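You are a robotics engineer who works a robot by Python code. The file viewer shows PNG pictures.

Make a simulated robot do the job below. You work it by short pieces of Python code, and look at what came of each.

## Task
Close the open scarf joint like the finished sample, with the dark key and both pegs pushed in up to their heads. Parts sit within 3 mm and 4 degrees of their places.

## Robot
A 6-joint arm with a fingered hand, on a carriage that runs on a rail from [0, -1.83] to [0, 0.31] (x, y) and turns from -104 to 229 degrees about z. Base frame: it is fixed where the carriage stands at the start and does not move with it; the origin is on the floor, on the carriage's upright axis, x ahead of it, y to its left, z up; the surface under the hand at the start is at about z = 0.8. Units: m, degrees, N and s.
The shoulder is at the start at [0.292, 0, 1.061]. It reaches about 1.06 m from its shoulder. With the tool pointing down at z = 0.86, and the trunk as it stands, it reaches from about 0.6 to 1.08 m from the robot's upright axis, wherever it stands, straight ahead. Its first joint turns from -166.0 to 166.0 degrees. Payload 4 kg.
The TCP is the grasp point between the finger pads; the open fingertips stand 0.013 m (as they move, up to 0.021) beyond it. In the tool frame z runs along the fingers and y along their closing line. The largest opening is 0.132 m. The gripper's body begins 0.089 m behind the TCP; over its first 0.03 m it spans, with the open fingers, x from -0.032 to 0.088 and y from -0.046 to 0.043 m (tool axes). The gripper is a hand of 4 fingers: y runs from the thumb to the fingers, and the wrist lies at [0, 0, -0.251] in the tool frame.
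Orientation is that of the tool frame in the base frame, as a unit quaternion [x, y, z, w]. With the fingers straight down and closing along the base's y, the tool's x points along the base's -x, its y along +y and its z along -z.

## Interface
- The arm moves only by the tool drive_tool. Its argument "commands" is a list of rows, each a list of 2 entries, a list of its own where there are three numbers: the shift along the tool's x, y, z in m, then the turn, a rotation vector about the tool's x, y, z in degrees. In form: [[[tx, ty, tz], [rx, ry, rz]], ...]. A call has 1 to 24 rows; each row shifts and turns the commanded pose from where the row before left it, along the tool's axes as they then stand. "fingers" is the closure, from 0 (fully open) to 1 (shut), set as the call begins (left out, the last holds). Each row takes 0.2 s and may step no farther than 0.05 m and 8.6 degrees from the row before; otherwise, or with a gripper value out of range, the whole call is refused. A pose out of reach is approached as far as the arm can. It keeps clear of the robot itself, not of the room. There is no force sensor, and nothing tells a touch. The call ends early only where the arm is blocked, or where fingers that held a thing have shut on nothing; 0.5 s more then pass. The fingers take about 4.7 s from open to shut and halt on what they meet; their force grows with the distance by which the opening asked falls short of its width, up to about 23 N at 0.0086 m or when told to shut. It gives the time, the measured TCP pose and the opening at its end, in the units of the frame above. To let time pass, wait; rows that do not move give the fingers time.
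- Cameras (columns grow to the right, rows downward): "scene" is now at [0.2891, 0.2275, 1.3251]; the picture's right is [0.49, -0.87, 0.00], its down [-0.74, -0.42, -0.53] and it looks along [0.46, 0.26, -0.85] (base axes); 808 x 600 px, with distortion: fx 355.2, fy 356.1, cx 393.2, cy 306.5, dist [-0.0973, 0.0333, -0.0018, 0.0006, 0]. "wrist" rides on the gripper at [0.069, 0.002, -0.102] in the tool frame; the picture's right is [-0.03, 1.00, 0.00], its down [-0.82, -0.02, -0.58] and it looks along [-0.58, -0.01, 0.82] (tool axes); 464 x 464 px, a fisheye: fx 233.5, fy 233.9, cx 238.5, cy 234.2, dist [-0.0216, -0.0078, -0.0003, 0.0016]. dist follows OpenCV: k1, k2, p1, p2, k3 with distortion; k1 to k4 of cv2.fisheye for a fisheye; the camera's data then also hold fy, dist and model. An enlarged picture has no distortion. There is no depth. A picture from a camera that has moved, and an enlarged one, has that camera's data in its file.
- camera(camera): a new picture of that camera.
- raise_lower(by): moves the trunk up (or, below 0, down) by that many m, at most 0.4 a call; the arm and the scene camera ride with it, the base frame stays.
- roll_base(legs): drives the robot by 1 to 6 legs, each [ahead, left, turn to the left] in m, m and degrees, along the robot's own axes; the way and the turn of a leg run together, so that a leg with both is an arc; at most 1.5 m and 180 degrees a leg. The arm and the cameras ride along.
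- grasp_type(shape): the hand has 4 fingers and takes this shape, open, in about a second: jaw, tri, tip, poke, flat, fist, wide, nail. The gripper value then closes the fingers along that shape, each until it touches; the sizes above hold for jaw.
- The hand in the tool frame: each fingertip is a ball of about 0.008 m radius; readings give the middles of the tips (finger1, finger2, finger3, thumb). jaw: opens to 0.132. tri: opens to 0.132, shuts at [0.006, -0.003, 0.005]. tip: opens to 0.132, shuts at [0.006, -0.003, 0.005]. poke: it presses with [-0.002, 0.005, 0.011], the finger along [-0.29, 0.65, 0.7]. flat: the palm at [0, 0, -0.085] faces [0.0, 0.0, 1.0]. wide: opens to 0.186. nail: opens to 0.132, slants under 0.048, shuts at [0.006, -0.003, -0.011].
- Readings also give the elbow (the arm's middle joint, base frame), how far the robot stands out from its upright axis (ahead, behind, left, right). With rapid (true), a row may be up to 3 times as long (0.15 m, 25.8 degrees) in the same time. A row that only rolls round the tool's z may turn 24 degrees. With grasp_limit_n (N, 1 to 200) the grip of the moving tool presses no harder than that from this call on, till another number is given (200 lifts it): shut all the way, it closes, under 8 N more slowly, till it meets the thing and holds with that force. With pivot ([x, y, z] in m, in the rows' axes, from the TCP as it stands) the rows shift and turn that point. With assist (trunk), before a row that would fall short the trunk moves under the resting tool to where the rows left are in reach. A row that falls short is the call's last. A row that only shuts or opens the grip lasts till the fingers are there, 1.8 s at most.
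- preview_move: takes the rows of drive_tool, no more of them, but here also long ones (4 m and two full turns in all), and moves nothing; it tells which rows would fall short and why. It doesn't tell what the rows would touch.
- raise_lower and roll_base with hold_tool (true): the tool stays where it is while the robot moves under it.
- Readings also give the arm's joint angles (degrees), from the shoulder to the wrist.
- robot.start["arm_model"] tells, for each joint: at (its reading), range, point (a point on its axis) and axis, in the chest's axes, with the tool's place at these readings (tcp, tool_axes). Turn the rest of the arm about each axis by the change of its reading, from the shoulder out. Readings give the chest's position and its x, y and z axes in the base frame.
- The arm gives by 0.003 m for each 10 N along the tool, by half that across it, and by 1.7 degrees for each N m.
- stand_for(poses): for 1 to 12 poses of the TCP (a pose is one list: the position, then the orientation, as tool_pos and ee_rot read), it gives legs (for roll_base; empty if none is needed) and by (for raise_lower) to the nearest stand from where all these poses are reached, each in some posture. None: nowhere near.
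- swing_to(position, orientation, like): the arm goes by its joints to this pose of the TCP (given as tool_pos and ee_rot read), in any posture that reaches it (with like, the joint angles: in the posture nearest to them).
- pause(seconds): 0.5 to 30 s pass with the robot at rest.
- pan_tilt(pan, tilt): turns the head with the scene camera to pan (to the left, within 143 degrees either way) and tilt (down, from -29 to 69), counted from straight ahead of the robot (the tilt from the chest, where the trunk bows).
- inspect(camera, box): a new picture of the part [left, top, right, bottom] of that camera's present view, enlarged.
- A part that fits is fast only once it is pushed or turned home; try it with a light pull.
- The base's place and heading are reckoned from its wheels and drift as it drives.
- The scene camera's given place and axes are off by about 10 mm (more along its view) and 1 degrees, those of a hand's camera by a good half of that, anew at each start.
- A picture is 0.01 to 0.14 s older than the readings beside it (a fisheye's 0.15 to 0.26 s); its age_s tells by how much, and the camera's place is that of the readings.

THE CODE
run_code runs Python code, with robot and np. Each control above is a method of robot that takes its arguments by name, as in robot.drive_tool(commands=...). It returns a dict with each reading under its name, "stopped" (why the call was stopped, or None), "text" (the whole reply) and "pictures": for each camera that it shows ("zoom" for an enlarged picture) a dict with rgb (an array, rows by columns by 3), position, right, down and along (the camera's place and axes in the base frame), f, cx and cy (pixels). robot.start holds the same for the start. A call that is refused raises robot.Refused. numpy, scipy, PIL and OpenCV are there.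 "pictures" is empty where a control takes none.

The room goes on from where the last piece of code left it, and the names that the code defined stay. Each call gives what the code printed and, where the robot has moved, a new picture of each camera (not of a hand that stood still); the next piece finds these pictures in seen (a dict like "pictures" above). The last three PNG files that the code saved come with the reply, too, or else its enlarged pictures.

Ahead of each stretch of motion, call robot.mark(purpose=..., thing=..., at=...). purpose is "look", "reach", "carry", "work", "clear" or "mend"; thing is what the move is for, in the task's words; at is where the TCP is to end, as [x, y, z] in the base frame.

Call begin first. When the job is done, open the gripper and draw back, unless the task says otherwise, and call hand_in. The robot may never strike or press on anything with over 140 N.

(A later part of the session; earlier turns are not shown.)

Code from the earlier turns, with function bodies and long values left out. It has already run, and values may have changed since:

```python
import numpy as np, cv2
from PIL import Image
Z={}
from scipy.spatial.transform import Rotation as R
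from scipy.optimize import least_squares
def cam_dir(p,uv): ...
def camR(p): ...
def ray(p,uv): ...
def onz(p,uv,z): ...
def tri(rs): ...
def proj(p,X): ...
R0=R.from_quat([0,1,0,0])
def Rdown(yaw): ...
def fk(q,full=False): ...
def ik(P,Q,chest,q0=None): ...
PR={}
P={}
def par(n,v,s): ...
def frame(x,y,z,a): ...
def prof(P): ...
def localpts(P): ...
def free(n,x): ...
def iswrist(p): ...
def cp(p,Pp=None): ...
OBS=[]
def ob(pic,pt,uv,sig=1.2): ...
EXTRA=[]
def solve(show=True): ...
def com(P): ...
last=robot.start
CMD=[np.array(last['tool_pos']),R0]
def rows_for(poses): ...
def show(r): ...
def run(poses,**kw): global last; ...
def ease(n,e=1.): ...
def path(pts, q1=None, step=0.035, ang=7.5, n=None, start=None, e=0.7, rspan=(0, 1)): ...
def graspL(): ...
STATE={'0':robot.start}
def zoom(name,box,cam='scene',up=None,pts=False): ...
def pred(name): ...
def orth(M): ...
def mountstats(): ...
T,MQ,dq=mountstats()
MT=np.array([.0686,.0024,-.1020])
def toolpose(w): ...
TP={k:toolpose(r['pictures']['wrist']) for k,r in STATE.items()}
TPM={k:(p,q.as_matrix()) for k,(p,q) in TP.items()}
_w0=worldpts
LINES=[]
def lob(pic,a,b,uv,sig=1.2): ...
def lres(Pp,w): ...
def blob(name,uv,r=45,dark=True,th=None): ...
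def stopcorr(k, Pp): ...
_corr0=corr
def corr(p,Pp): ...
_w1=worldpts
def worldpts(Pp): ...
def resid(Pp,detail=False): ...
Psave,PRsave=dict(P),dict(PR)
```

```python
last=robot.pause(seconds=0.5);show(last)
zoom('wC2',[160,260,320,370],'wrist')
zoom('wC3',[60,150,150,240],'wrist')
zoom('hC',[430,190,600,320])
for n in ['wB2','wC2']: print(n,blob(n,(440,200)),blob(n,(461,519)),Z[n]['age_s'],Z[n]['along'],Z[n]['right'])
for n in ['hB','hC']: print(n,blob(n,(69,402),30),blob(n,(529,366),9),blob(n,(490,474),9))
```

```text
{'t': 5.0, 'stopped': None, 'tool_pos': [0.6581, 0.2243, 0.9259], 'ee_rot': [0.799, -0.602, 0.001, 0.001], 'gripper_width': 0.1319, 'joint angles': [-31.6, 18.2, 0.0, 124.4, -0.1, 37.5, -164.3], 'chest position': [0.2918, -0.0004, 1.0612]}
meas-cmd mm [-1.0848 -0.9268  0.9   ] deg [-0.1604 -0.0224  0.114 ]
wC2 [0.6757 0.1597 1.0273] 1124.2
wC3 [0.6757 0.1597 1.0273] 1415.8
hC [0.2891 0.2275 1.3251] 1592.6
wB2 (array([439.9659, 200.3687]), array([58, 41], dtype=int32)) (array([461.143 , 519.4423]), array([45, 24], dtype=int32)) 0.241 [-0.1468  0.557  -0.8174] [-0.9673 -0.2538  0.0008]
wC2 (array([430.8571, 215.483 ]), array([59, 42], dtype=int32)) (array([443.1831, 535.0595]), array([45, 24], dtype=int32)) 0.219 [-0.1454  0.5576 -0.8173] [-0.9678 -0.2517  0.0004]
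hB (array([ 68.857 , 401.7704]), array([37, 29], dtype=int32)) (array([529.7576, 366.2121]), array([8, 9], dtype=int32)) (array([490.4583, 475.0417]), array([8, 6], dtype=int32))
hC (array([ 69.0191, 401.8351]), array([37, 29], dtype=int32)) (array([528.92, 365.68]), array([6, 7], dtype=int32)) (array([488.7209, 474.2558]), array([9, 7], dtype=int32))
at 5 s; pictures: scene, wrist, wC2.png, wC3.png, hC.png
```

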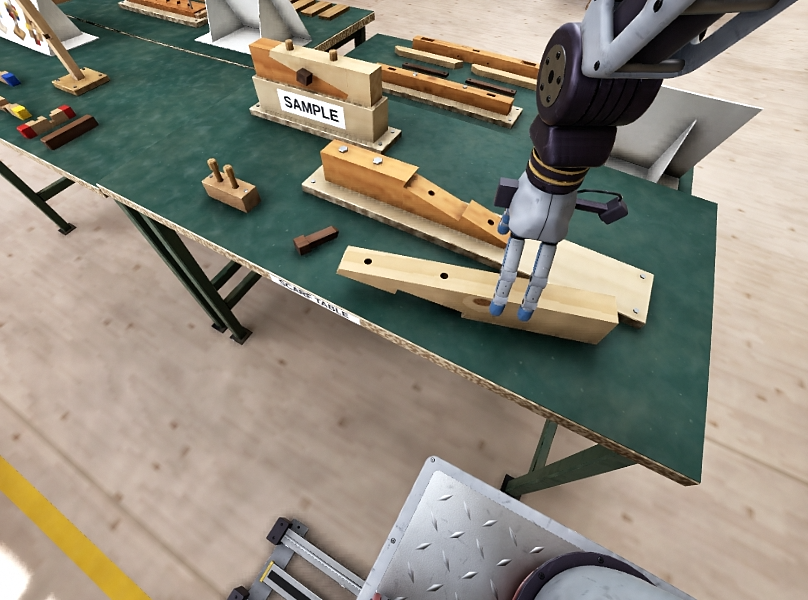

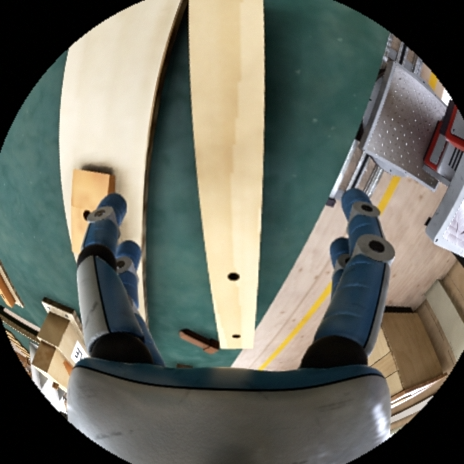

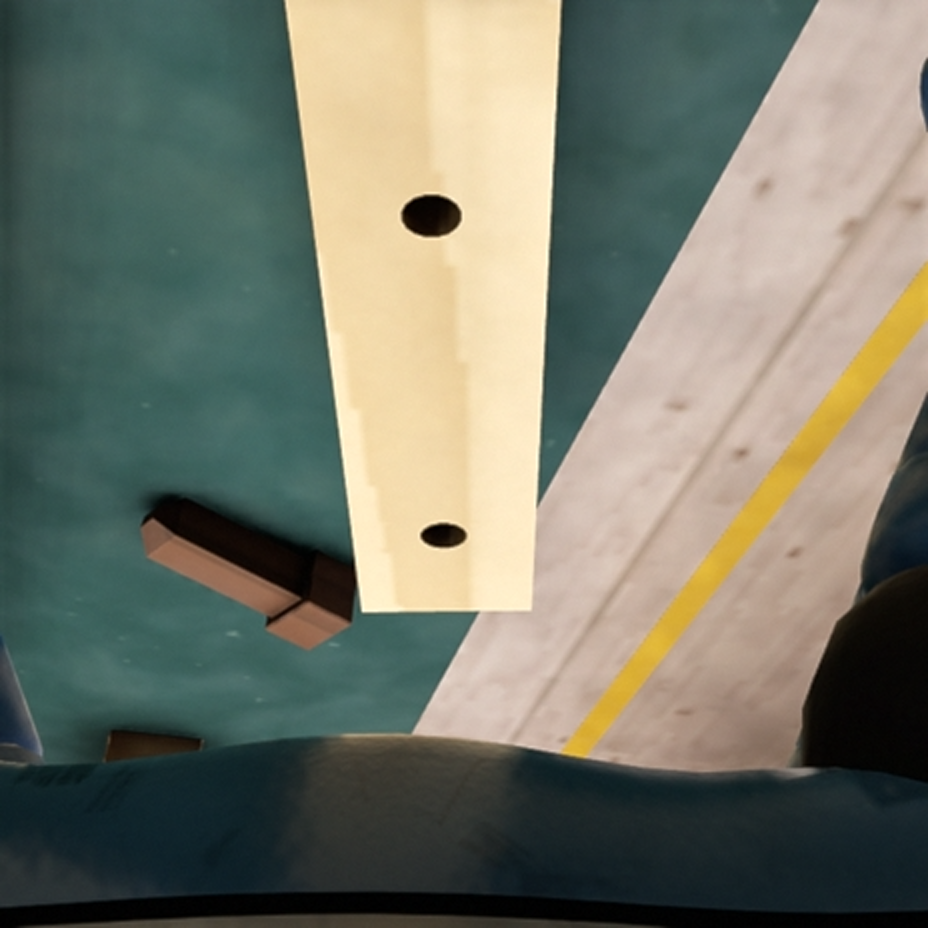

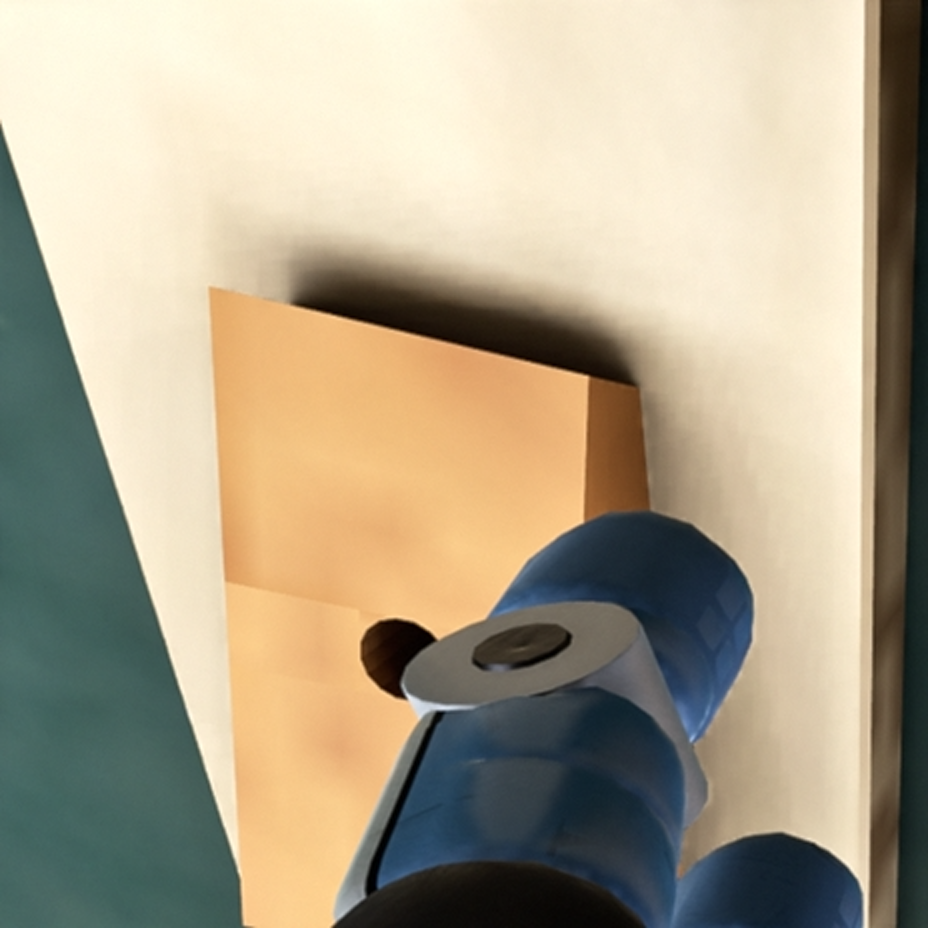

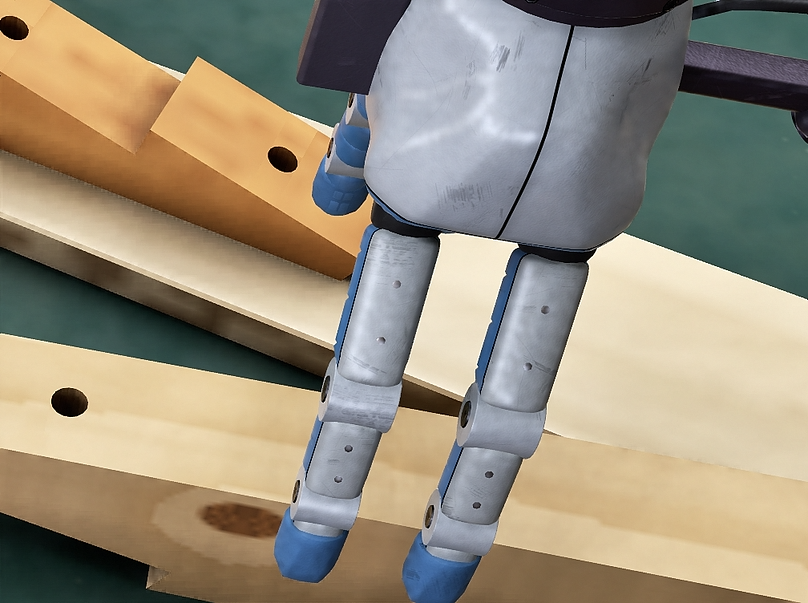

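```python
STATE['C']=dict(last,pictures=dict(seen))
TP['C']=toolpose(seen['wrist']);TPM['C']=(TP['C'][0],TP['C'][1].as_matrix())
zoom('wC1',[150,30,330,130],'wrist')
def edge(name,uv,nrm,r=12,L=3):
    im=Z[name]['rgb'].astype(np.float32);n=np.array(nrm,float);n/=np.linalg.norm(n);t=np.array([-n[1],n[0]])
    s=np.arange(-r,r+.01,.25);pr=0
    for l in range(-L,L+1):
        xy=(np.array(uv)+s[:,None]*n+l*t).astype(np.float32)
        pr=pr+cv2.remap(im,xy[None,:,0],xy[None,:,1],cv2.INTER_LINEAR,borderMode=cv2.BORDER_REPLICATE)[0]
    from scipy.ndimage import gaussian_filter1d
    g=np.linalg.norm(gaussian_filter1d(pr,4,axis=0,order=1,mode='nearest'),axis=1);i=np.argmax(g)
    return np.array(uv)+s[i]*n,g[i]/(2*L+1)*4
def autoline(name,a,b,vs,r=15):
    w=worldpts(P);p=cp(Z[name]);uv=proj(p,w[a]+np.linspace(0,1,2000)[:,None]*(w[b]-w[a]))
    for v in vs:
        i=np.argmin(abs(uv[:,1]-v));e,g=edge(name,uv[i],[1,0],r,0);print(a,uv[i],e,g);lob(name,a,b,e,1.5)
autoline('wC1','Lend_f','Ltoe_f',[20,900],30);autoline('wC1','Lend_n','Ltoe_n',[20,900],30)
for a in [('wC2','Lh2',(430.9,215.5)),('wC2','Lh1',(443.2,535.1)),('wC2','Ltoe_n',(531.5,610.5)),('wC2','Ltoe_f',(361.5,611)),('wC3','Ftip_f',(209,286)),('wC3','Ftip_n',(588,375)),('wC3','Ftoe_n',(639,387),2)]: ob(*a)
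for pic,k,f,L in [('hC','C','1',[(545.5,309.5),(528.5,365.8),(488.7,474.3),(476.5,505)]),('hC','C','2',[(397,284.5),(381.5,340),(348.5,448.5),(338,479)])]:
    for i,uv in enumerate(L): ob(pic,'%sscr%s%d'%(k,f,i),uv,1.5)
for a in [('hC','Cdm10',(466,413)),('hC','Cdm11',(429.5,516.5)),('hC','Cdm20',(326,386.5)),('hC','Cdm21',(296,491))]: ob(*a,2.5)
OBS[:]=[o for o in OBS if o[0]!='hB']
def worldpts(P):
    o=_w0(P);t={}
    for f in '12':
        x=P['fx'+f]
        for i in range(4): t['scr%s%d'%(f,i)]=[x,P['scr%dy'%i],P['scr%dz'%i]]
        for i in range(2):
            t['dp%s%d'%(f,i)]=[x+P['dsc%dw'%i],P['dsc%dy'%i],P['dsc%dz'%i]];t['dm%s%d'%(f,i)]=[x-P['dsc%dw'%i],P['dsc%dy'%i],P['dsc%dz'%i]]
    t['dpT1']=[.0181+P['dsc1w'],-P['dsc1y']-.0004,P['dsc1z']];t['dp31']=[-.018+P['dsc1w'],-P['dsc1y']-.0003,P['dsc1z']]
    for k in '0AC':
        p,M=TPM[k]
        for n,v in t.items(): o[k+n]=p+M@np.array(v)
    return o
for i in range(3):
    P.pop('0_t%d'%i);P.pop('0_r%d'%i);PR.pop('0_t%d'%i);PR.pop('0_r%d'%i)
    par('A_t%d'%i,0,.0015);par('A_r%d'%i,0,np.radians([.15,.15,.8][i]));par('B_t%d'%i,0,.004);par('B_r%d'%i,0,np.radians([.3,.3,2][i]))
solve();_=resid(P,2);print(lres(P,worldpts(P)));print(graspL())
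def overlay_tips(name,k,dzs=(0,)):
    p=cp(Z[name]);im=Z[name]['rgb'].copy();pp,M=TPM[k]
    for dz,col in zip(dzs,[(255,0,0),(0,255,0),(255,255,0)]):
      for t in STATE[k]['fingertips']:
        c=pp+M@(np.array(t)+[0,0,dz]);d=c-p['position'];d/=np.linalg.norm(d);a=np.cross(d,[0,0,1.]);a/=np.linalg.norm(a);b=np.cross(d,a)
        th=np.linspace(0,2*np.pi,60)[:,None];uv=proj(p,c+.008*(a*np.cos(th)+b*np.sin(th)))
        cv2.polylines(im,[np.round(uv).astype(np.int32)],True,col,1,cv2.LINE_AA)
    Image.fromarray(im).save('o_'+name+'.png')
overlay_tips('h1','0');overlay_tips('hA','A');overlay_tips('wC3','C')
```

```text
wC1 [0.6757 0.1597 1.0273] 769.4
Lend_f [193.5291  19.9272] [193.2791  19.9272] 82.3401
Lend_f [308.3556 900.4819] [304.1056 900.4819] 68.68093
Lend_n [576.3635  21.0448] [583.8635  21.0448] 85.13026
Lend_n [540.4729 900.4341] [540.9729 900.4341] 66.55237
cost 42.38047279555428 384
sc_t0 0.0117±0.0008; sc_r0 0.0149±0.0007; wc_t0 0.0021±0.0003; wc_r0 -0.0059±0.0009; sc_t1 0.0012±0.0029; sc_r1 -0.0008±0.0014; wc_t1 -0.0030±0.0032; wc_r1 0.0038±0.0012; sc_t2 0.0120±0.0047; sc_r2 -0.0022±0.0018; wc_t2 -0.0146±0.0045; wc_r2 -0.0072±0.0018; zt 0.8000±0.0055; Fx 0.8109±0.0006; Fy 0.3617±0.0006; Fa 0.0025±0.0022; tb 0.0202±0.0003; W 0.0502±0.0001; H 0.0700±0.0002; s1 0.1039±0.0002; s2 0.1106±0.0002; h2 0.0562±0.0002; s3 -0.0074±0.0002; h3 0.0248±0.0003; s4 -0.0117±0.0001; h4 0.0401±0.0002; sh 0.0623±0.0001; LF 0.3015±0.0006; LL 0.3313±0.0005; Lx 0.6192±0.0004; Ly 0.3772±0.0004; La 0.2780±0.0021; bx0 -0.0602±0.0005; bx1 0.0607±0.0006; by0 -0.3702±0.0006; by1 0.3398±0.0009; bo 0.0185±0.0003; bh 0.0018±0.0005; Fb1.0 0.8112±0.0015; Fb1.1 0.6238±0.0017; Fb1.2 0.8942±0.0056; Fb2.0 0.8108±0.0013; Fb2.1 0.5430±0.0015; Fb2.2 0.8944±0.0056; Sb1.0 0.9610±0.0021; Sb1.1 0.6276±0.0020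; Sb1.2 0.8205±0.0057; Sb2.0 1.0211±0.0024; Sb2.1 0.6282±0.0021; Sb2.2 0.8208±0.0058; scr0y 0.0480±0.0006; scr0z -0.0819±0.0055; scr1y 0.0564±0.0002; scr1z -0.0694±0.0055; scr2y 0.0708±0.0002; scr2z -0.0414±0.0055; scr3y 0.0743±0.0002; scr3z -0.0318±0.0055; dsc0y 0.0586±0.0002; dsc0z -0.0497±0.0055; dsc0w 0.0089±0.0003; dsc1y 0.0702±0.0002; dsc1z -0.0176±0.0055; dsc1w 0.0081±0.0003; fx1 0.0185±0.0002; fx2 -0.0184±0.0003; A_t0 0.0000±0.0005; A_r0 0.0006±0.0011; A_t1 -0.0006±0.0004; A_r1 -0.0009±0.0012; A_t2 0.0002±0.0003; A_r2 -0.0077±0.0007; B_t0 0.0001±0.0005; B_r0 0.0006±0.0023; B_t1 -0.0003±0.0005; B_r1 0.0014±0.0019; B_t2 0.0043±0.0004; B_r2 -0.0264±0.0008
l3 FBfr [ 0.348  -2.2182]
[ 0.0521  0.6158 -0.2657 -0.1072  0.484   0.4946 -0.5994 -0.283 ]
[0.6616 0.2285 0.85  ]
at 5 s; pictures: o_h1.png, o_hA.png, o_wC3.png
```

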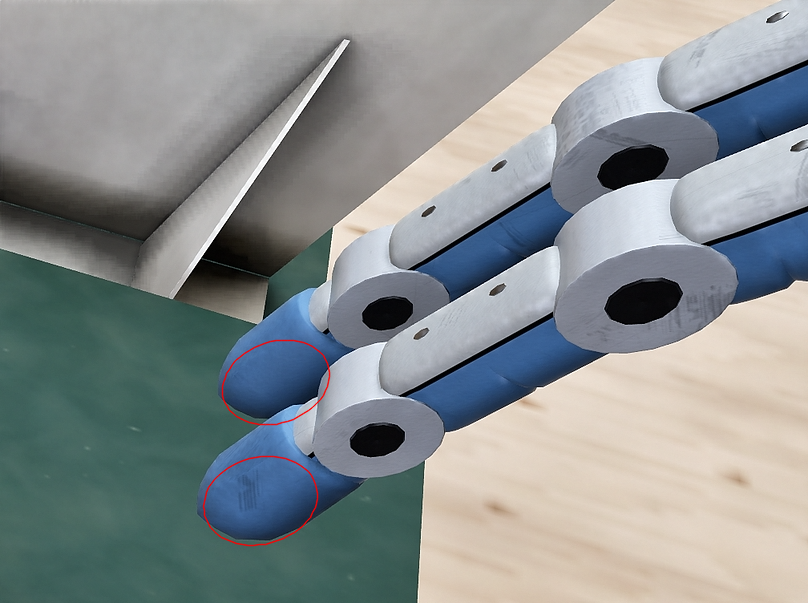

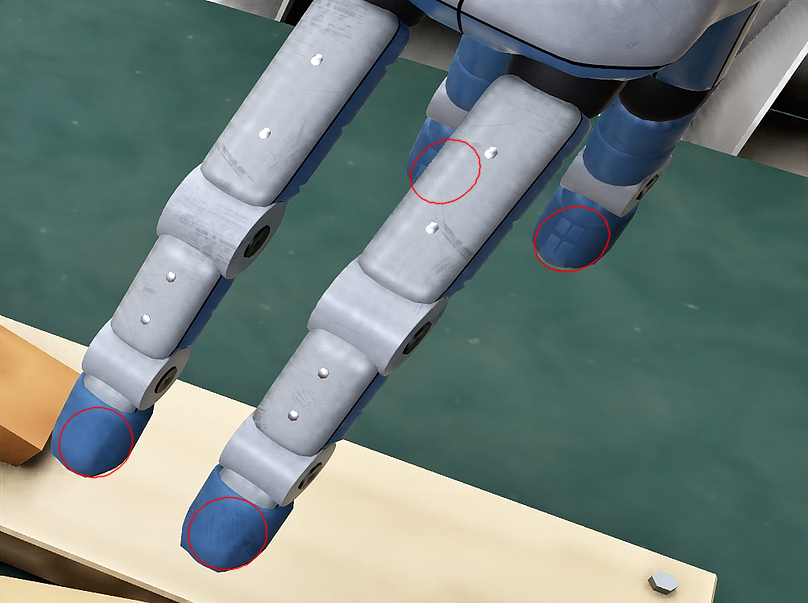

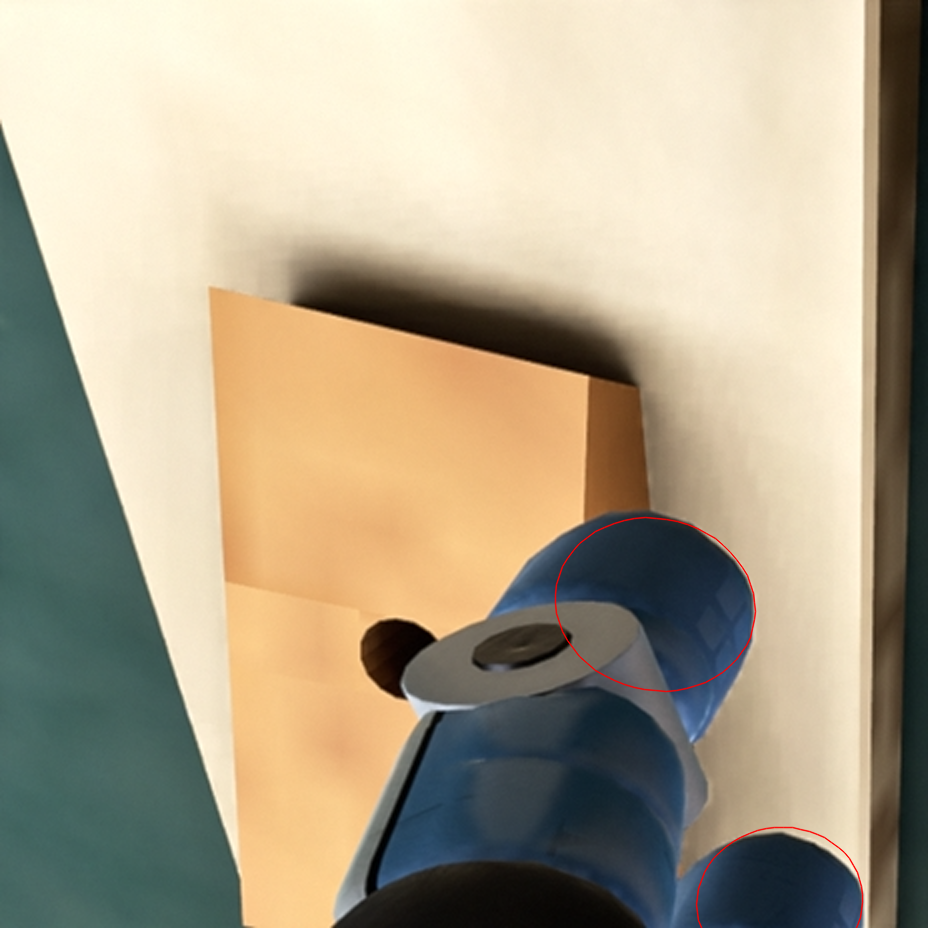

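```python
PR['zt']=(.8,.0005)
def hold(n=2): return [(CMD[0].copy(),CMD[1])]*n
def still(ps,n=2): return ps+[ps[-1]]*n
G=graspL();G[2]=.857;G[1]-=.0005
robot.mark(purpose='reach',thing='loose half of the scarf joint',at=[float(a) for a in G])
r=run(path([G],Rdown(90+np.degrees(P['La'])-.1),n=6),fingers=.42)
r=run(hold(2),fingers=1.0)
print(r['fingertips'])
```

```text
{'t': 6.7, 'stopped': None, 'tool_pos': [0.6607, 0.2283, 0.8579], 'ee_rot': [0.798, -0.603, 0.0, 0.002], 'gripper_width': 0.0768, 'joint angles': [-31.8, 26.4, 0.0, 125.9, -0.1, 27.9, -164.1], 'chest position': [0.2918, -0.0004, 1.0612]}
meas-cmd mm [-0.916  0.311  0.9  ] deg [-0.1828  0.1382  0.0173]
{'t': 8.7, 'stopped': None, 'tool_pos': [0.6607, 0.2283, 0.8574], 'ee_rot': [0.798, -0.603, 0.0, 0.002], 'gripper_width': 0.0441, 'joint angles': [-31.8, 26.5, 0.0, 125.9, -0.1, 27.8, -164.1], 'chest position': [0.2918, -0.0004, 1.0612]}
meas-cmd mm [-0.916  0.311  0.4  ] deg [-0.1828  0.1382  0.0173]
[[0.0182, 0.03, 0.0043], [-0.0178, 0.0295, 0.005], [-0.0176, -0.0296, 0.0047], [0.0176, -0.0295, 0.0049]]
at 9 s; pictures: scene, wrist
```

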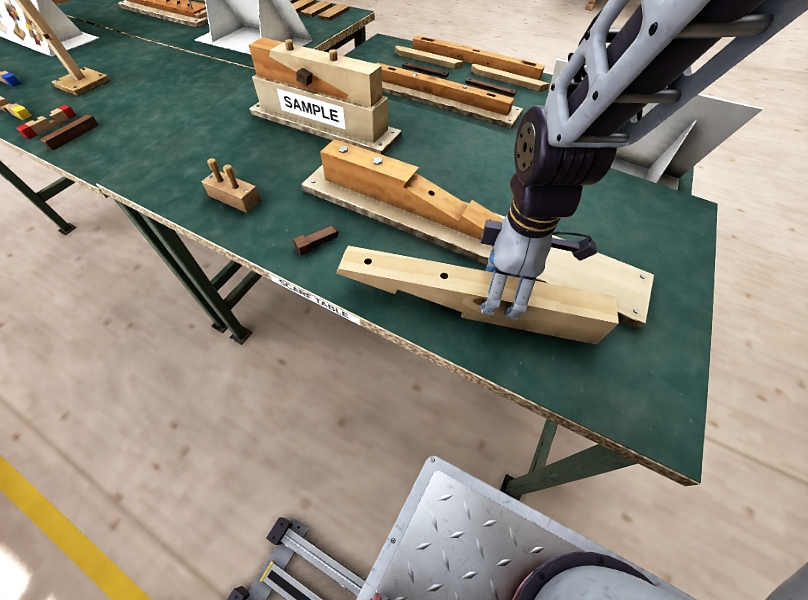

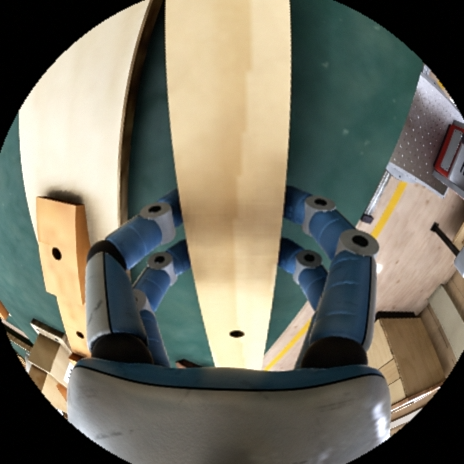

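```python
Rl,tl=frame(P['Lx'],P['Ly'],P['zt'],P['La']);Rf,tf=frame(P['Fx'],P['Fy'],P['zt']+P['tb'],P['Fa'])
gl=Rl.T@(G-tl);PLACE=Rf@gl+tf;print(gl,PLACE)
robot.mark(purpose='carry',thing='loose half of the scarf joint',at=[float(a) for a in PLACE])
r=run(still(path([G+[0,0,.055],G+[.012,-.003,.075]],Rdown(104.5),n=8,e=1),2))
zoom('lD1',[310,215,490,345]);zoom('lD2',[570,255,690,350])
```

```text
[-0.0001 -0.1552  0.057 ] [0.8111 0.2066 0.8772]
{'t': 10.8, 'stopped': None, 'tool_pos': [0.6723, 0.2248, 0.9325], 'ee_rot': [0.79, -0.613, 0.0, 0.001], 'gripper_width': 0.0441, 'joint angles': [-30.6, 18.7, 0.0, 122.1, 0.0, 39.2, -163.8], 'chest position': [0.2919, -0.0004, 1.0612]}
meas-cmd mm [-1.316 -0.189  0.5  ] deg [-0.0906  0.0702 -0.1193]
lD1 [0.2893 0.2276 1.3251] 1576.3
lD2 [0.2893 0.2276 1.3251] 2134.7
at 11 s; pictures: scene, wrist, lD1.png, lD2.png
```

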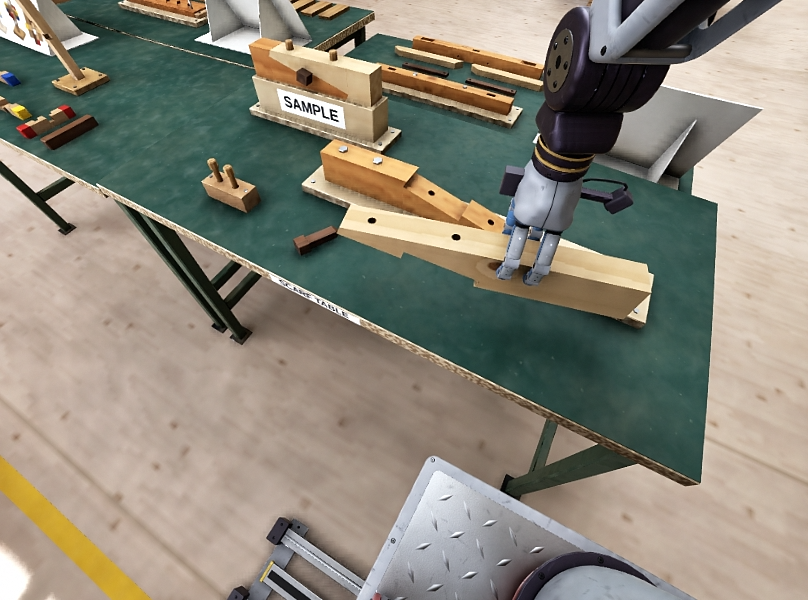

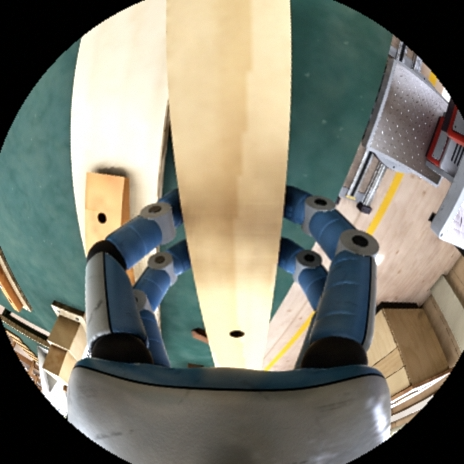

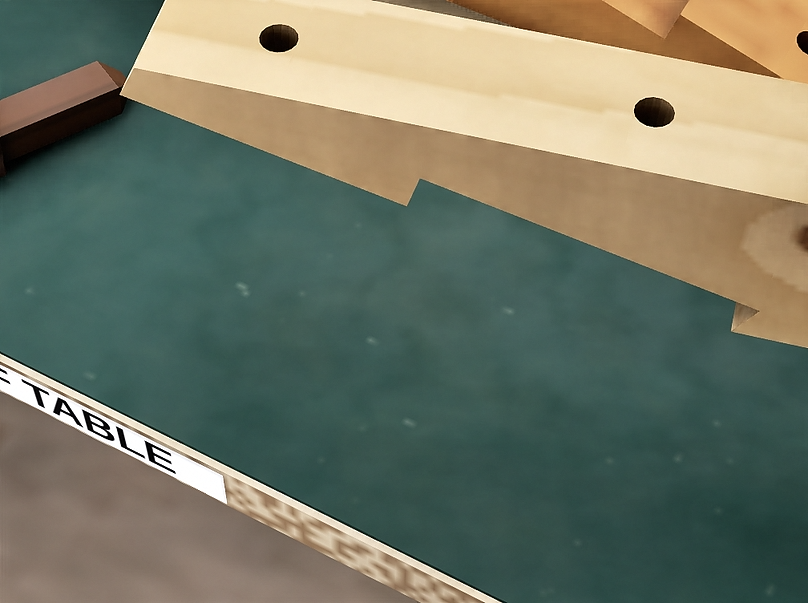

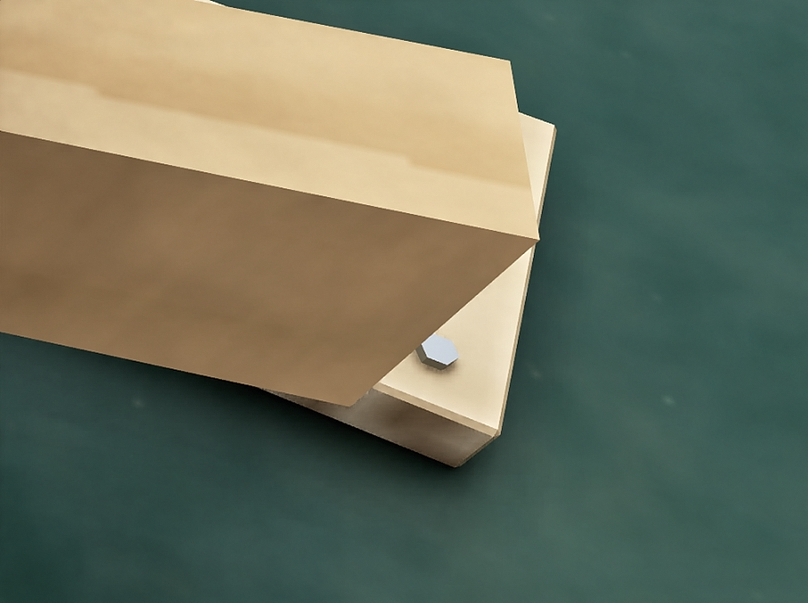

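```python
def fitpose(pts,obs,R0_,t0,lines=(),verbose=True,prior=None):
    cams={n:cp(Z[n]) for n in set([o[0] for o in obs]+[o[0] for o in lines])}
    def f(x):
        Rr=R.from_rotvec(x[:3])*R0_;t=t0+x[3:];out=[]
        for n,k,uv in obs: out+=list(proj(cams[n],Rr.apply(pts[k])+t)[0]-uv)
        for n,a,b,uv in lines:
            p=cams[n];d=cam_dir(p,uv);nn=np.cross(Rr.apply(pts[a])+t-p['position'],Rr.apply(pts[b])+t-p['position'])@camR(p)
            out.append(nn@(d/d[2])/np.linalg.norm(nn[:2])*p['f'])
        if prior is not None: out+=list(x/prior)
        return np.array(out)
    s=least_squares(f,np.zeros(6),x_scale=.01,loss='soft_l1',f_scale=2)
    if verbose: print('res',np.round(s.fun,1),'sd',np.sqrt(np.diag(np.linalg.inv(s.jac.T@s.jac))))
    return R.from_rotvec(s.x[:3])*R0_,t0+s.x[3:]
fp,lp=localpts(P)
RL,tL=fitpose(lp,[('lD1','h1',blob('lD1',(278,38),30)[0]),('lD1','h2',blob('lD1',(654,112),30)[0]),('lD1','toe_n',(135,68)),('lD1','tip_n',(120,95)),('lD1','stt_n',(407,206)),('lD1','stb_n',(420,178)),('lD1','root_n',(759,311)),('lD1','lip_n',(731,331)),('lD2','end_n',(539,239)),('lD2','end_f',(510,61)),('lD2','endb_n',(349,406))],R.from_matrix(Rl),tl+[0,0,.07])
print(tL,RL.as_euler('zxy',degrees=True))
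tp,tq=toolpose(seen['wrist']);print(tp,(tq*R0.inv()).as_euler('zxy',degrees=True),CMD[0])
print('TCP in beam',RL.inv().apply(tp-tL))
```

```text
res [ 0.9  0.7  0.4  0.4 -1.1 -0.1  0.  -0.8 -0.3 -0.2  0.2  0.3 -0.1 -0.1 -0.2 -0.3 -0.4  0.5 -0.5 -0.5  1.  -0. ] sd [0.0024 0.0038 0.002  0.0005 0.0002 0.0005]
[0.6354 0.3758 0.875 ] [14.2278  0.1479 -0.2761]
[0.6736 0.2253 0.9328] [104.3468  -0.0857   0.1327] [0.6736 0.225  0.932 ]
TCP in beam [ 0.0003 -0.1552  0.058 ]
at 11 s; pictures: none, as the robot has not moved
```

```python
gl=np.array([0.0003,-0.1552,0.0575]);PLACE=Rf@gl+tf
QF=Rdown(90+np.degrees(P['Fa'])+.05)
H1=PLACE+[0,-.014,.018]
robot.mark(purpose='carry',thing='loose half of the scarf joint',at=[float(a) for a in PLACE])
r=run(still(path([[H1[0]-.02,H1[1],.945],[H1[0],H1[1],.945],H1],QF,n=12,e=1),2))
zoom('lE1',[390,145,540,260]);zoom('lE2',[580,215,690,310]);zoom('wE1',[100,20,370,300],'wrist')
```

```text
{'t': 13.7, 'stopped': None, 'tool_pos': [0.8106, 0.1925, 0.8961], 'ee_rot': [0.709, -0.705, 0.002, 0.0], 'gripper_width': 0.0441, 'joint angles': [-20.5, 33.3, 0.0, 103.5, -0.3, 43.0, -159.7], 'chest position': [0.2919, -0.0004, 1.0612]}
meas-cmd mm [-0.9643 -0.0373  0.4782] deg [-0.1618 -0.1624  0.1327]
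lE1 [0.2893 0.2275 1.3251] 1789.7
lE2 [0.2893 0.2275 1.3251] 2130.9
wE1 [0.8093 0.1249 0.9976] 288.8
at 14 s; pictures: scene, wrist, lE1.png, lE2.png, wE1.png
```

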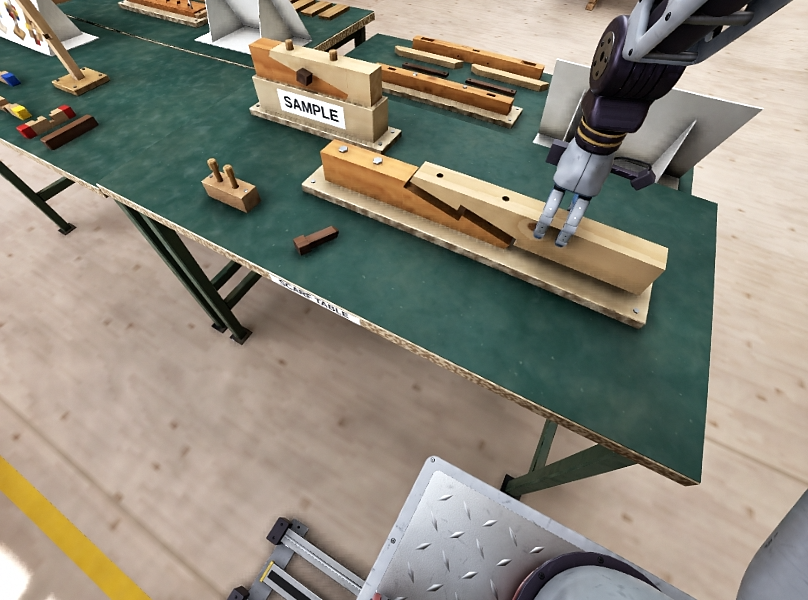

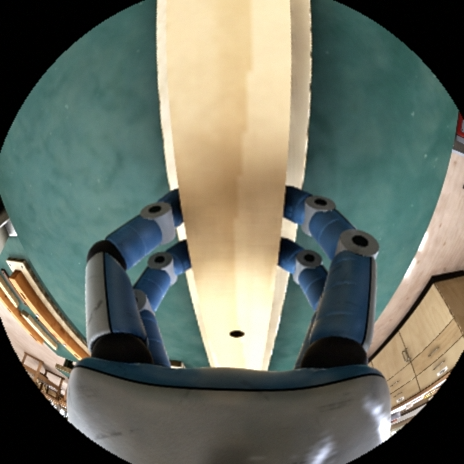

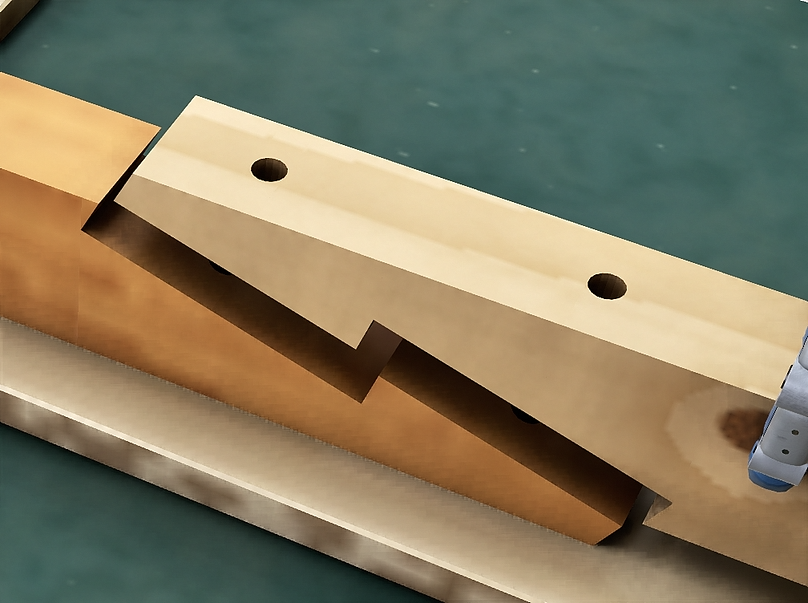

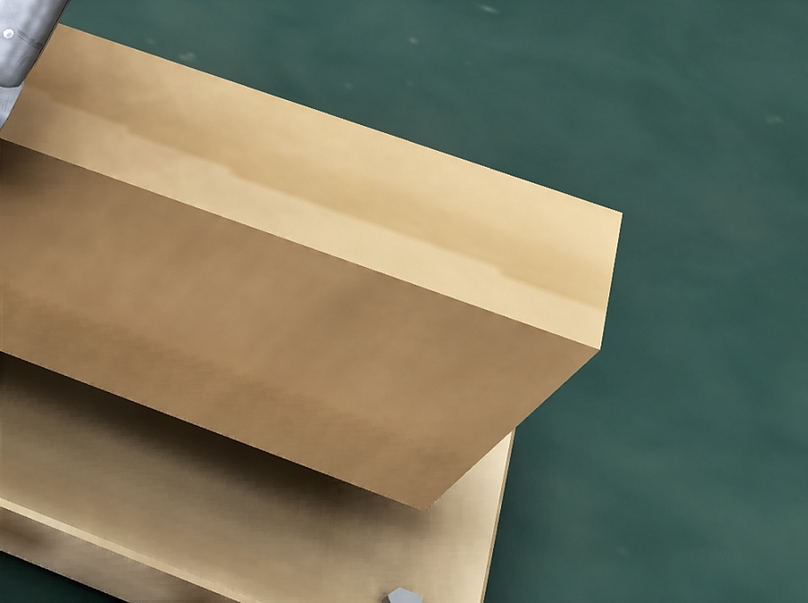

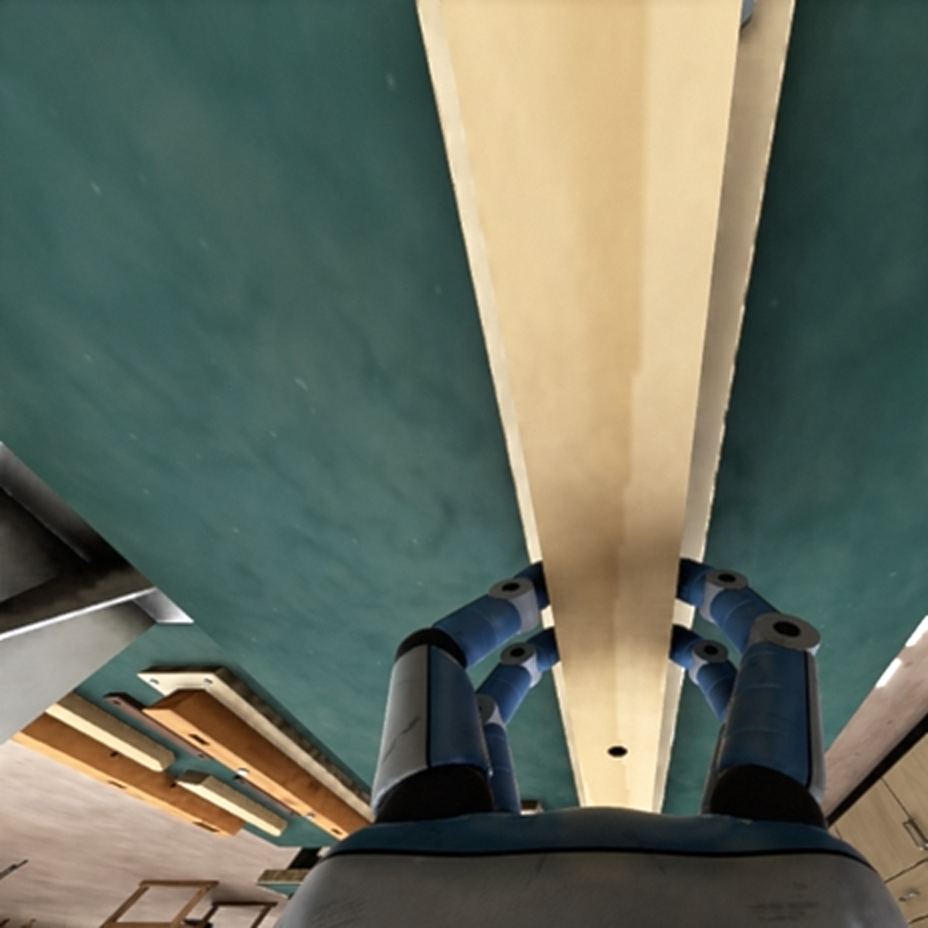

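```python
RF=R.from_matrix(Rf)
def rel(RL,tL): print('offset in fixed frame mm',RF.inv().apply(tL-tf)*1e3,'yaw,pitch(x),roll(y)',(RF.inv()*RL).as_euler('zxy',degrees=True))
RL,tL=fitpose(lp,[('lE1','h1',blob('lE1',(269,170),30)[0]),('lE1','h2',blob('lE1',(607,286),30)[0]),('lE1','toe_n',(133,175)),('lE1','toe_f',(196,96)),('lE1','tip_n',(114,202)),('lE1','stt_n',(356,350)),('lE1','stb_n',(374,320)),('lE1','root_n',(671,503)),('lE1','lip_n',(643,524)),('lE2','end_n',(600,350)),('lE2','end_f',(622,213)),('lE2','endb_n',(425,511))],RF,tf)
rel(RL,tL)
pred('lE1')
tp,tq=toolpose(seen['wrist']);print(tp,(tq*R0.inv()).as_euler('zxy',degrees=True),CMD[0])
print('TCP in beam',RL.inv().apply(tp-tL))
# wrist check: beam and board edges
p=cp(Z['wE1'])
for nm,z,pts in [('beam far',tL[2]+.07,[(443,20),(520,440),(574,760)]),('beam near',tL[2]+.07,[(737,45),(694,440),(661,760)]),('board far',.819,[(420,20),(503,440),(570,760)]),('board near',.819,[(792,20),(724,440),(670,760)])]:
    print(nm,[np.round(RF.inv().apply(onz(p,edge('wE1',uv,[1,0],3,0)[0],z)-tf)[:2]*1e3,1) for uv in pts])
print(RF.inv().apply(onz(p,blob('wE1',(618,751),15)[0],tL[2]+.07)-tf)*1e3)
```

```text
res [ 0.8  1.3  0.2  0.9 -0.6 -0.6 -0.2  0.4  0.1 -0.9 -0.3 -0.7 -0.5  0.2  1.6  0.5 -0.5 -0.4 -0.6 -0.3  0.7 -0.1 -0.2  0.1] sd [0.0022 0.0047 0.0026 0.0005 0.0001 0.0004]
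offset in fixed frame mm [  0.8289 -13.0918  17.9106] yaw,pitch(x),roll(y) [ 0.0219 -0.1494 -0.5613]
Flip_n(98,204) Flip_f(161,128) Froot_n(81,230) Froot_f(143,154) Fstb_n(361,403) Fstb_f(414,322) Fstt_n(379,376) Fstt_f(432,293) Ftip_n(622,526) Ftip_f(667,438) Ftoe_n(593,546) Ftoe_f(638,458) Fh1(225,261) Fh2(527,409) Ascr22(772,326) Ascr23(742,376) Adm20(788,235) Adp21(765,445) Adm21(696,400) Cscr20(656,550) CdpT1(768,425) Cdp31(641,405) 
[0.8116 0.1933 0.8955] [90.4365 -0.1138 -0.2299] [0.8116 0.1925 0.8956]
TCP in beam [-0.     -0.1555  0.057 ]
beam far [array([  25.8, -302.8]), array([  25.5, -241.5]), array([ 29.5, -64. ])]
beam near [array([ -25.2, -299.9]), array([ -25.4, -241. ]), array([-27. , -63.8])]
board far [array([  60.1, -352. ]), array([  60.4, -236.2]), array([ 61., 100.])]
board near [array([ -60.4, -350.3]), array([ -60.5, -234.8]), array([-61. , 100.3])]
[ -0.476  -74.2819  87.9106]
at 14 s; pictures: none, as the robot has not moved
```

```python
A=CMD[0]+[-.0002,0,-.0175];B=A+[0,.0138,-.0006]
Q2=R.from_euler('xy',[.1,.2],degrees=True)*Rdown(90+np.degrees(P['Fa'])-.03)
robot.mark(purpose='carry',thing='loose half of the scarf joint',at=[float(a) for a in B])
p1=path([A],Q2,n=4,e=1);p2=path([B],n=5,e=1,start=p1[-1])
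r=run(still(p1+p2,2))
zoom('lF1',[390,150,470,220]);zoom('lF2',[445,185,535,260]);zoom('lF3',[580,215,690,310])
```

```text
{'t': 16.0, 'stopped': None, 'tool_pos': [0.8116, 0.2065, 0.8787], 'ee_rot': [0.708, -0.706, 0.0, 0.001], 'gripper_width': 0.0441, 'joint angles': [-21.7, 35.5, 0.0, 102.7, 0.0, 41.9, -158.5], 'chest position': [0.2919, -0.0005, 1.0612]}
meas-cmd mm [0.2357 0.1627 1.1782] deg [-0.181  -0.1191  0.051 ]
lF1 [0.2893 0.2274 1.3251] 2951.5
lF2 [0.2893 0.2274 1.3251] 2765.6
lF3 [0.2893 0.2274 1.3251] 2130.9
at 16 s; pictures: scene, wrist, lF1.png, lF2.png, lF3.png
```

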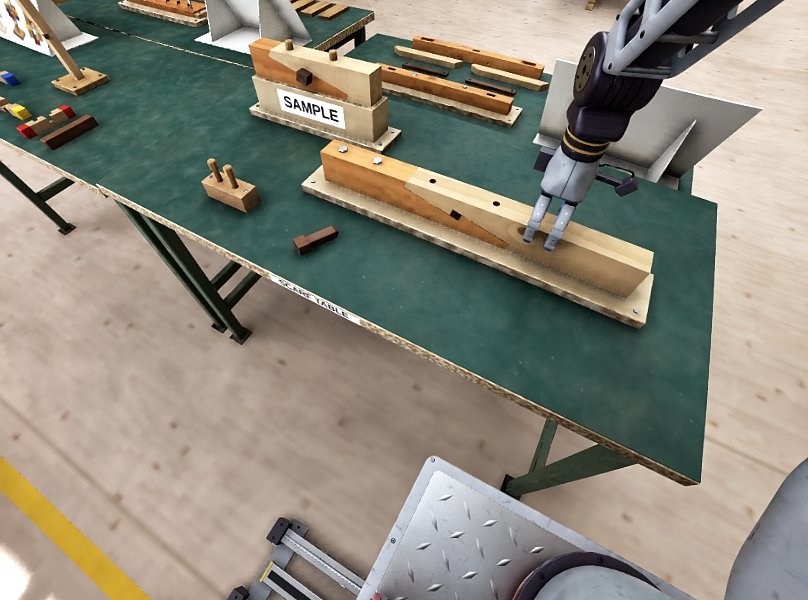

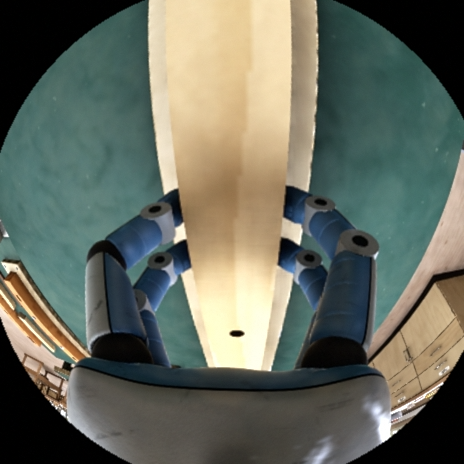

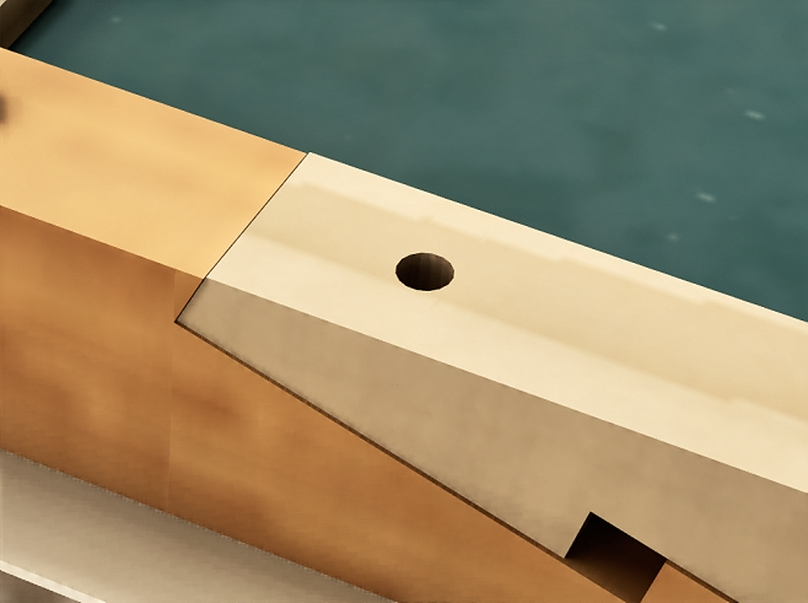

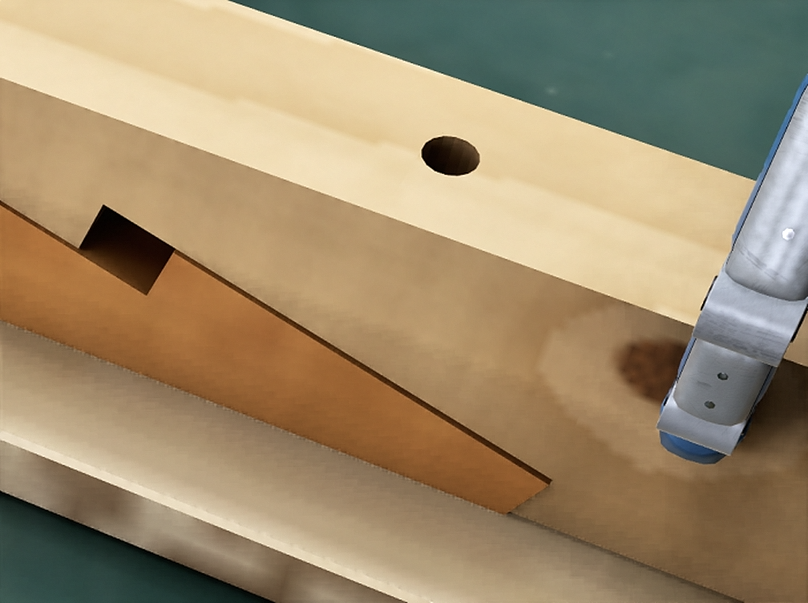

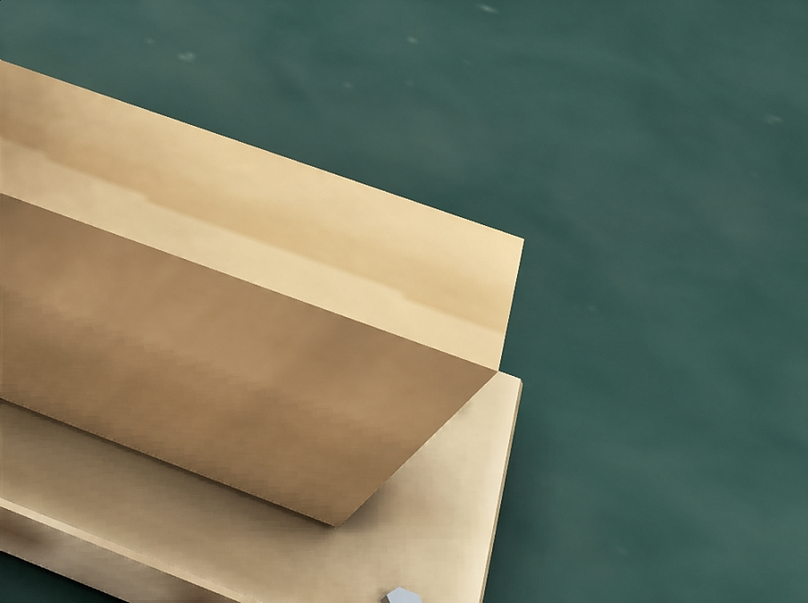

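```python
RL,tL=fitpose(lp,[('lF1','h1',blob('lF1',(425,271),40)[0]),('lF2','h2',blob('lF2',(450,156),40)[0]),('lF1','toe_n',(207,277)),('lF1','toe_f',(309,152)),('lF1','tip_n',(178,319)),('lF1','stt_n',(566,556)),('lF1','stb_n',(591,512)),('lF2','stb_n',(104,205)),('lF2','root_n',(551,481)),('lF3','end_n',(498,371)),('lF3','end_f',(524,239)),('lF3','endb_n',(337,526))],RF,tf)
rel(RL,tL)
tp,tq=toolpose(seen['wrist']);print(tp,(tq*R0.inv()).as_euler('zxy',degrees=True),CMD[0])
print('TCP in beam',RL.inv().apply(tp-tL))
pred('lF1');pred('lF2')
for k in ['toe_n','toe_f','h1','tip_n','stb_n']: print(k,proj(cp(Z['lF1']),Rf@lp[k]+tf))
for k in ['h2','root_n','stb_n']: print(k,proj(cp(Z['lF2']),Rf@lp[k]+tf))
for k in ['end_n','end_f','endb_n']: print(k,proj(cp(Z['lF3']),Rf@lp[k]+tf))
print(blob('lF1',(425,271),40),blob('lF2',(450,156),40))
```

```text
res [ 1.3  0.3  0.8  0.3 -1.2  0.2  0.7 -0.3 -0.4  0.2 -2.1  1.4 -0.  -0.7 -0.1 -0.8  1.  -0.9 -1.1  0.1 -0.4 -0.4  1.1  0.7] sd [0.0017 0.0044 0.002  0.0004 0.0001 0.0003]
offset in fixed frame mm [ 1.523  -0.2892  0.2148] yaw,pitch(x),roll(y) [-0.1328 -0.2634 -0.2632]
[0.8113 0.2054 0.8773] [90.2018 -0.0799  0.1508] [0.8114 0.2063 0.8775]
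TCP in beam [-0.0009 -0.1563  0.0563]
Flip_n(203,280) Flip_f(307,155) Froot_n(175,322) Froot_f(277,198) Fstb_f(724,473) Fstt_n(665,563) Fstt_f(753,427) Fh1(412,373) 
Fstb_n(146,295) Fstb_f(228,169) Fstt_n(174,253) Fstt_f(256,125) Ftip_n(549,485) Ftip_f(619,349) Ftoe_n(505,515) Ftoe_f(575,380) Fh2(403,304) Ascr22(780,176) Ascr23(734,252) Adm20(806,34) Adp21(770,360) Adm21(664,289) Cscr20(601,521) CdpT1(775,328) Cdp31(579,297) 
toe_n [[203.1357 279.5915]]
toe_f [[306.7702 154.5762]]
h1 [[423.0538 275.0759]]
tip_n [[174.5679 321.6555]]
stb_n [[588.3631 515.1573]]
h2 [[448.8465 160.4609]]
root_n [[548.9028 485.0503]]
stb_n [[101.4123 207.8203]]
end_n [[492.9672 376.421 ]]
end_f [[518.7057 244.3871]]
endb_n [[333.4552 531.5154]]
(array([424.2615, 271.4968]), array([58, 38], dtype=int32)) (array([450.097 , 155.5278]), array([57, 40], dtype=int32))
at 16 s; pictures: none, as the robot has not moved
```

```python
def tops(L):
    for n,k,uv in L: print(k,np.round((RF.inv().apply(onz(cp(Z[n]),uv,tf[2]+lp[k][2])-tf)-lp[k])[:2]*1e3,2),end='; ')
    print()
tops([('lF1','toe_n',(207,277)),('lF1','toe_f',(309,152)),('lF1','h1',blob('lF1',(425,271),40)[0]),('lF2','h2',blob('lF2',(450,156),40)[0]),('lF3','end_n',(498,371)),('lF3','end_f',(524,239))])
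B2=CMD[0]+[-.0014,.0003,-.0003]
robot.mark(purpose='work',thing='loose half of the scarf joint',at=[float(a) for a in B2])
r=run(still(path([B2],R.from_euler('z',-.05,degrees=True)*CMD[1],n=2,e=1),2))
zoom('lG1',[390,150,470,220]);zoom('lG2',[445,185,535,260]);zoom('lG3',[580,215,690,310])
tops([('lG1','h1',blob('lG1',(425,271),40)[0]),('lG2','h2',blob('lG2',(450,156),40)[0])])
```

```text
toe_n [ 1.19 -0.33]; toe_f [ 1.08 -0.02]; h1 [1.23 0.3 ]; h2 [1.67 0.32]; end_n [ 2.47 -0.87]; end_f [ 2.69 -0.97]; 
{'t': 16.9, 'stopped': None, 'tool_pos': [0.8098, 0.2066, 0.8777], 'ee_rot': [0.708, -0.706, 0.0, 0.0], 'gripper_width': 0.0441, 'joint angles': [-21.8, 35.4, 0.0, 103.1, 0.0, 41.5, -158.4], 'chest position': [0.2919, -0.0004, 1.0612]}
meas-cmd mm [-0.1643 -0.0373  0.4782] deg [-0.1    -0.2     0.1008]
lG1 [0.2893 0.2275 1.3251] 2951.5
lG2 [0.2893 0.2275 1.3251] 2765.6
lG3 [0.2893 0.2275 1.3251] 2130.9
h1 [0.29 0.4 ]; h2 [0.02 0.33];
at 17 s; pictures: scene, wrist, lG1.png, lG2.png, lG3.png
```

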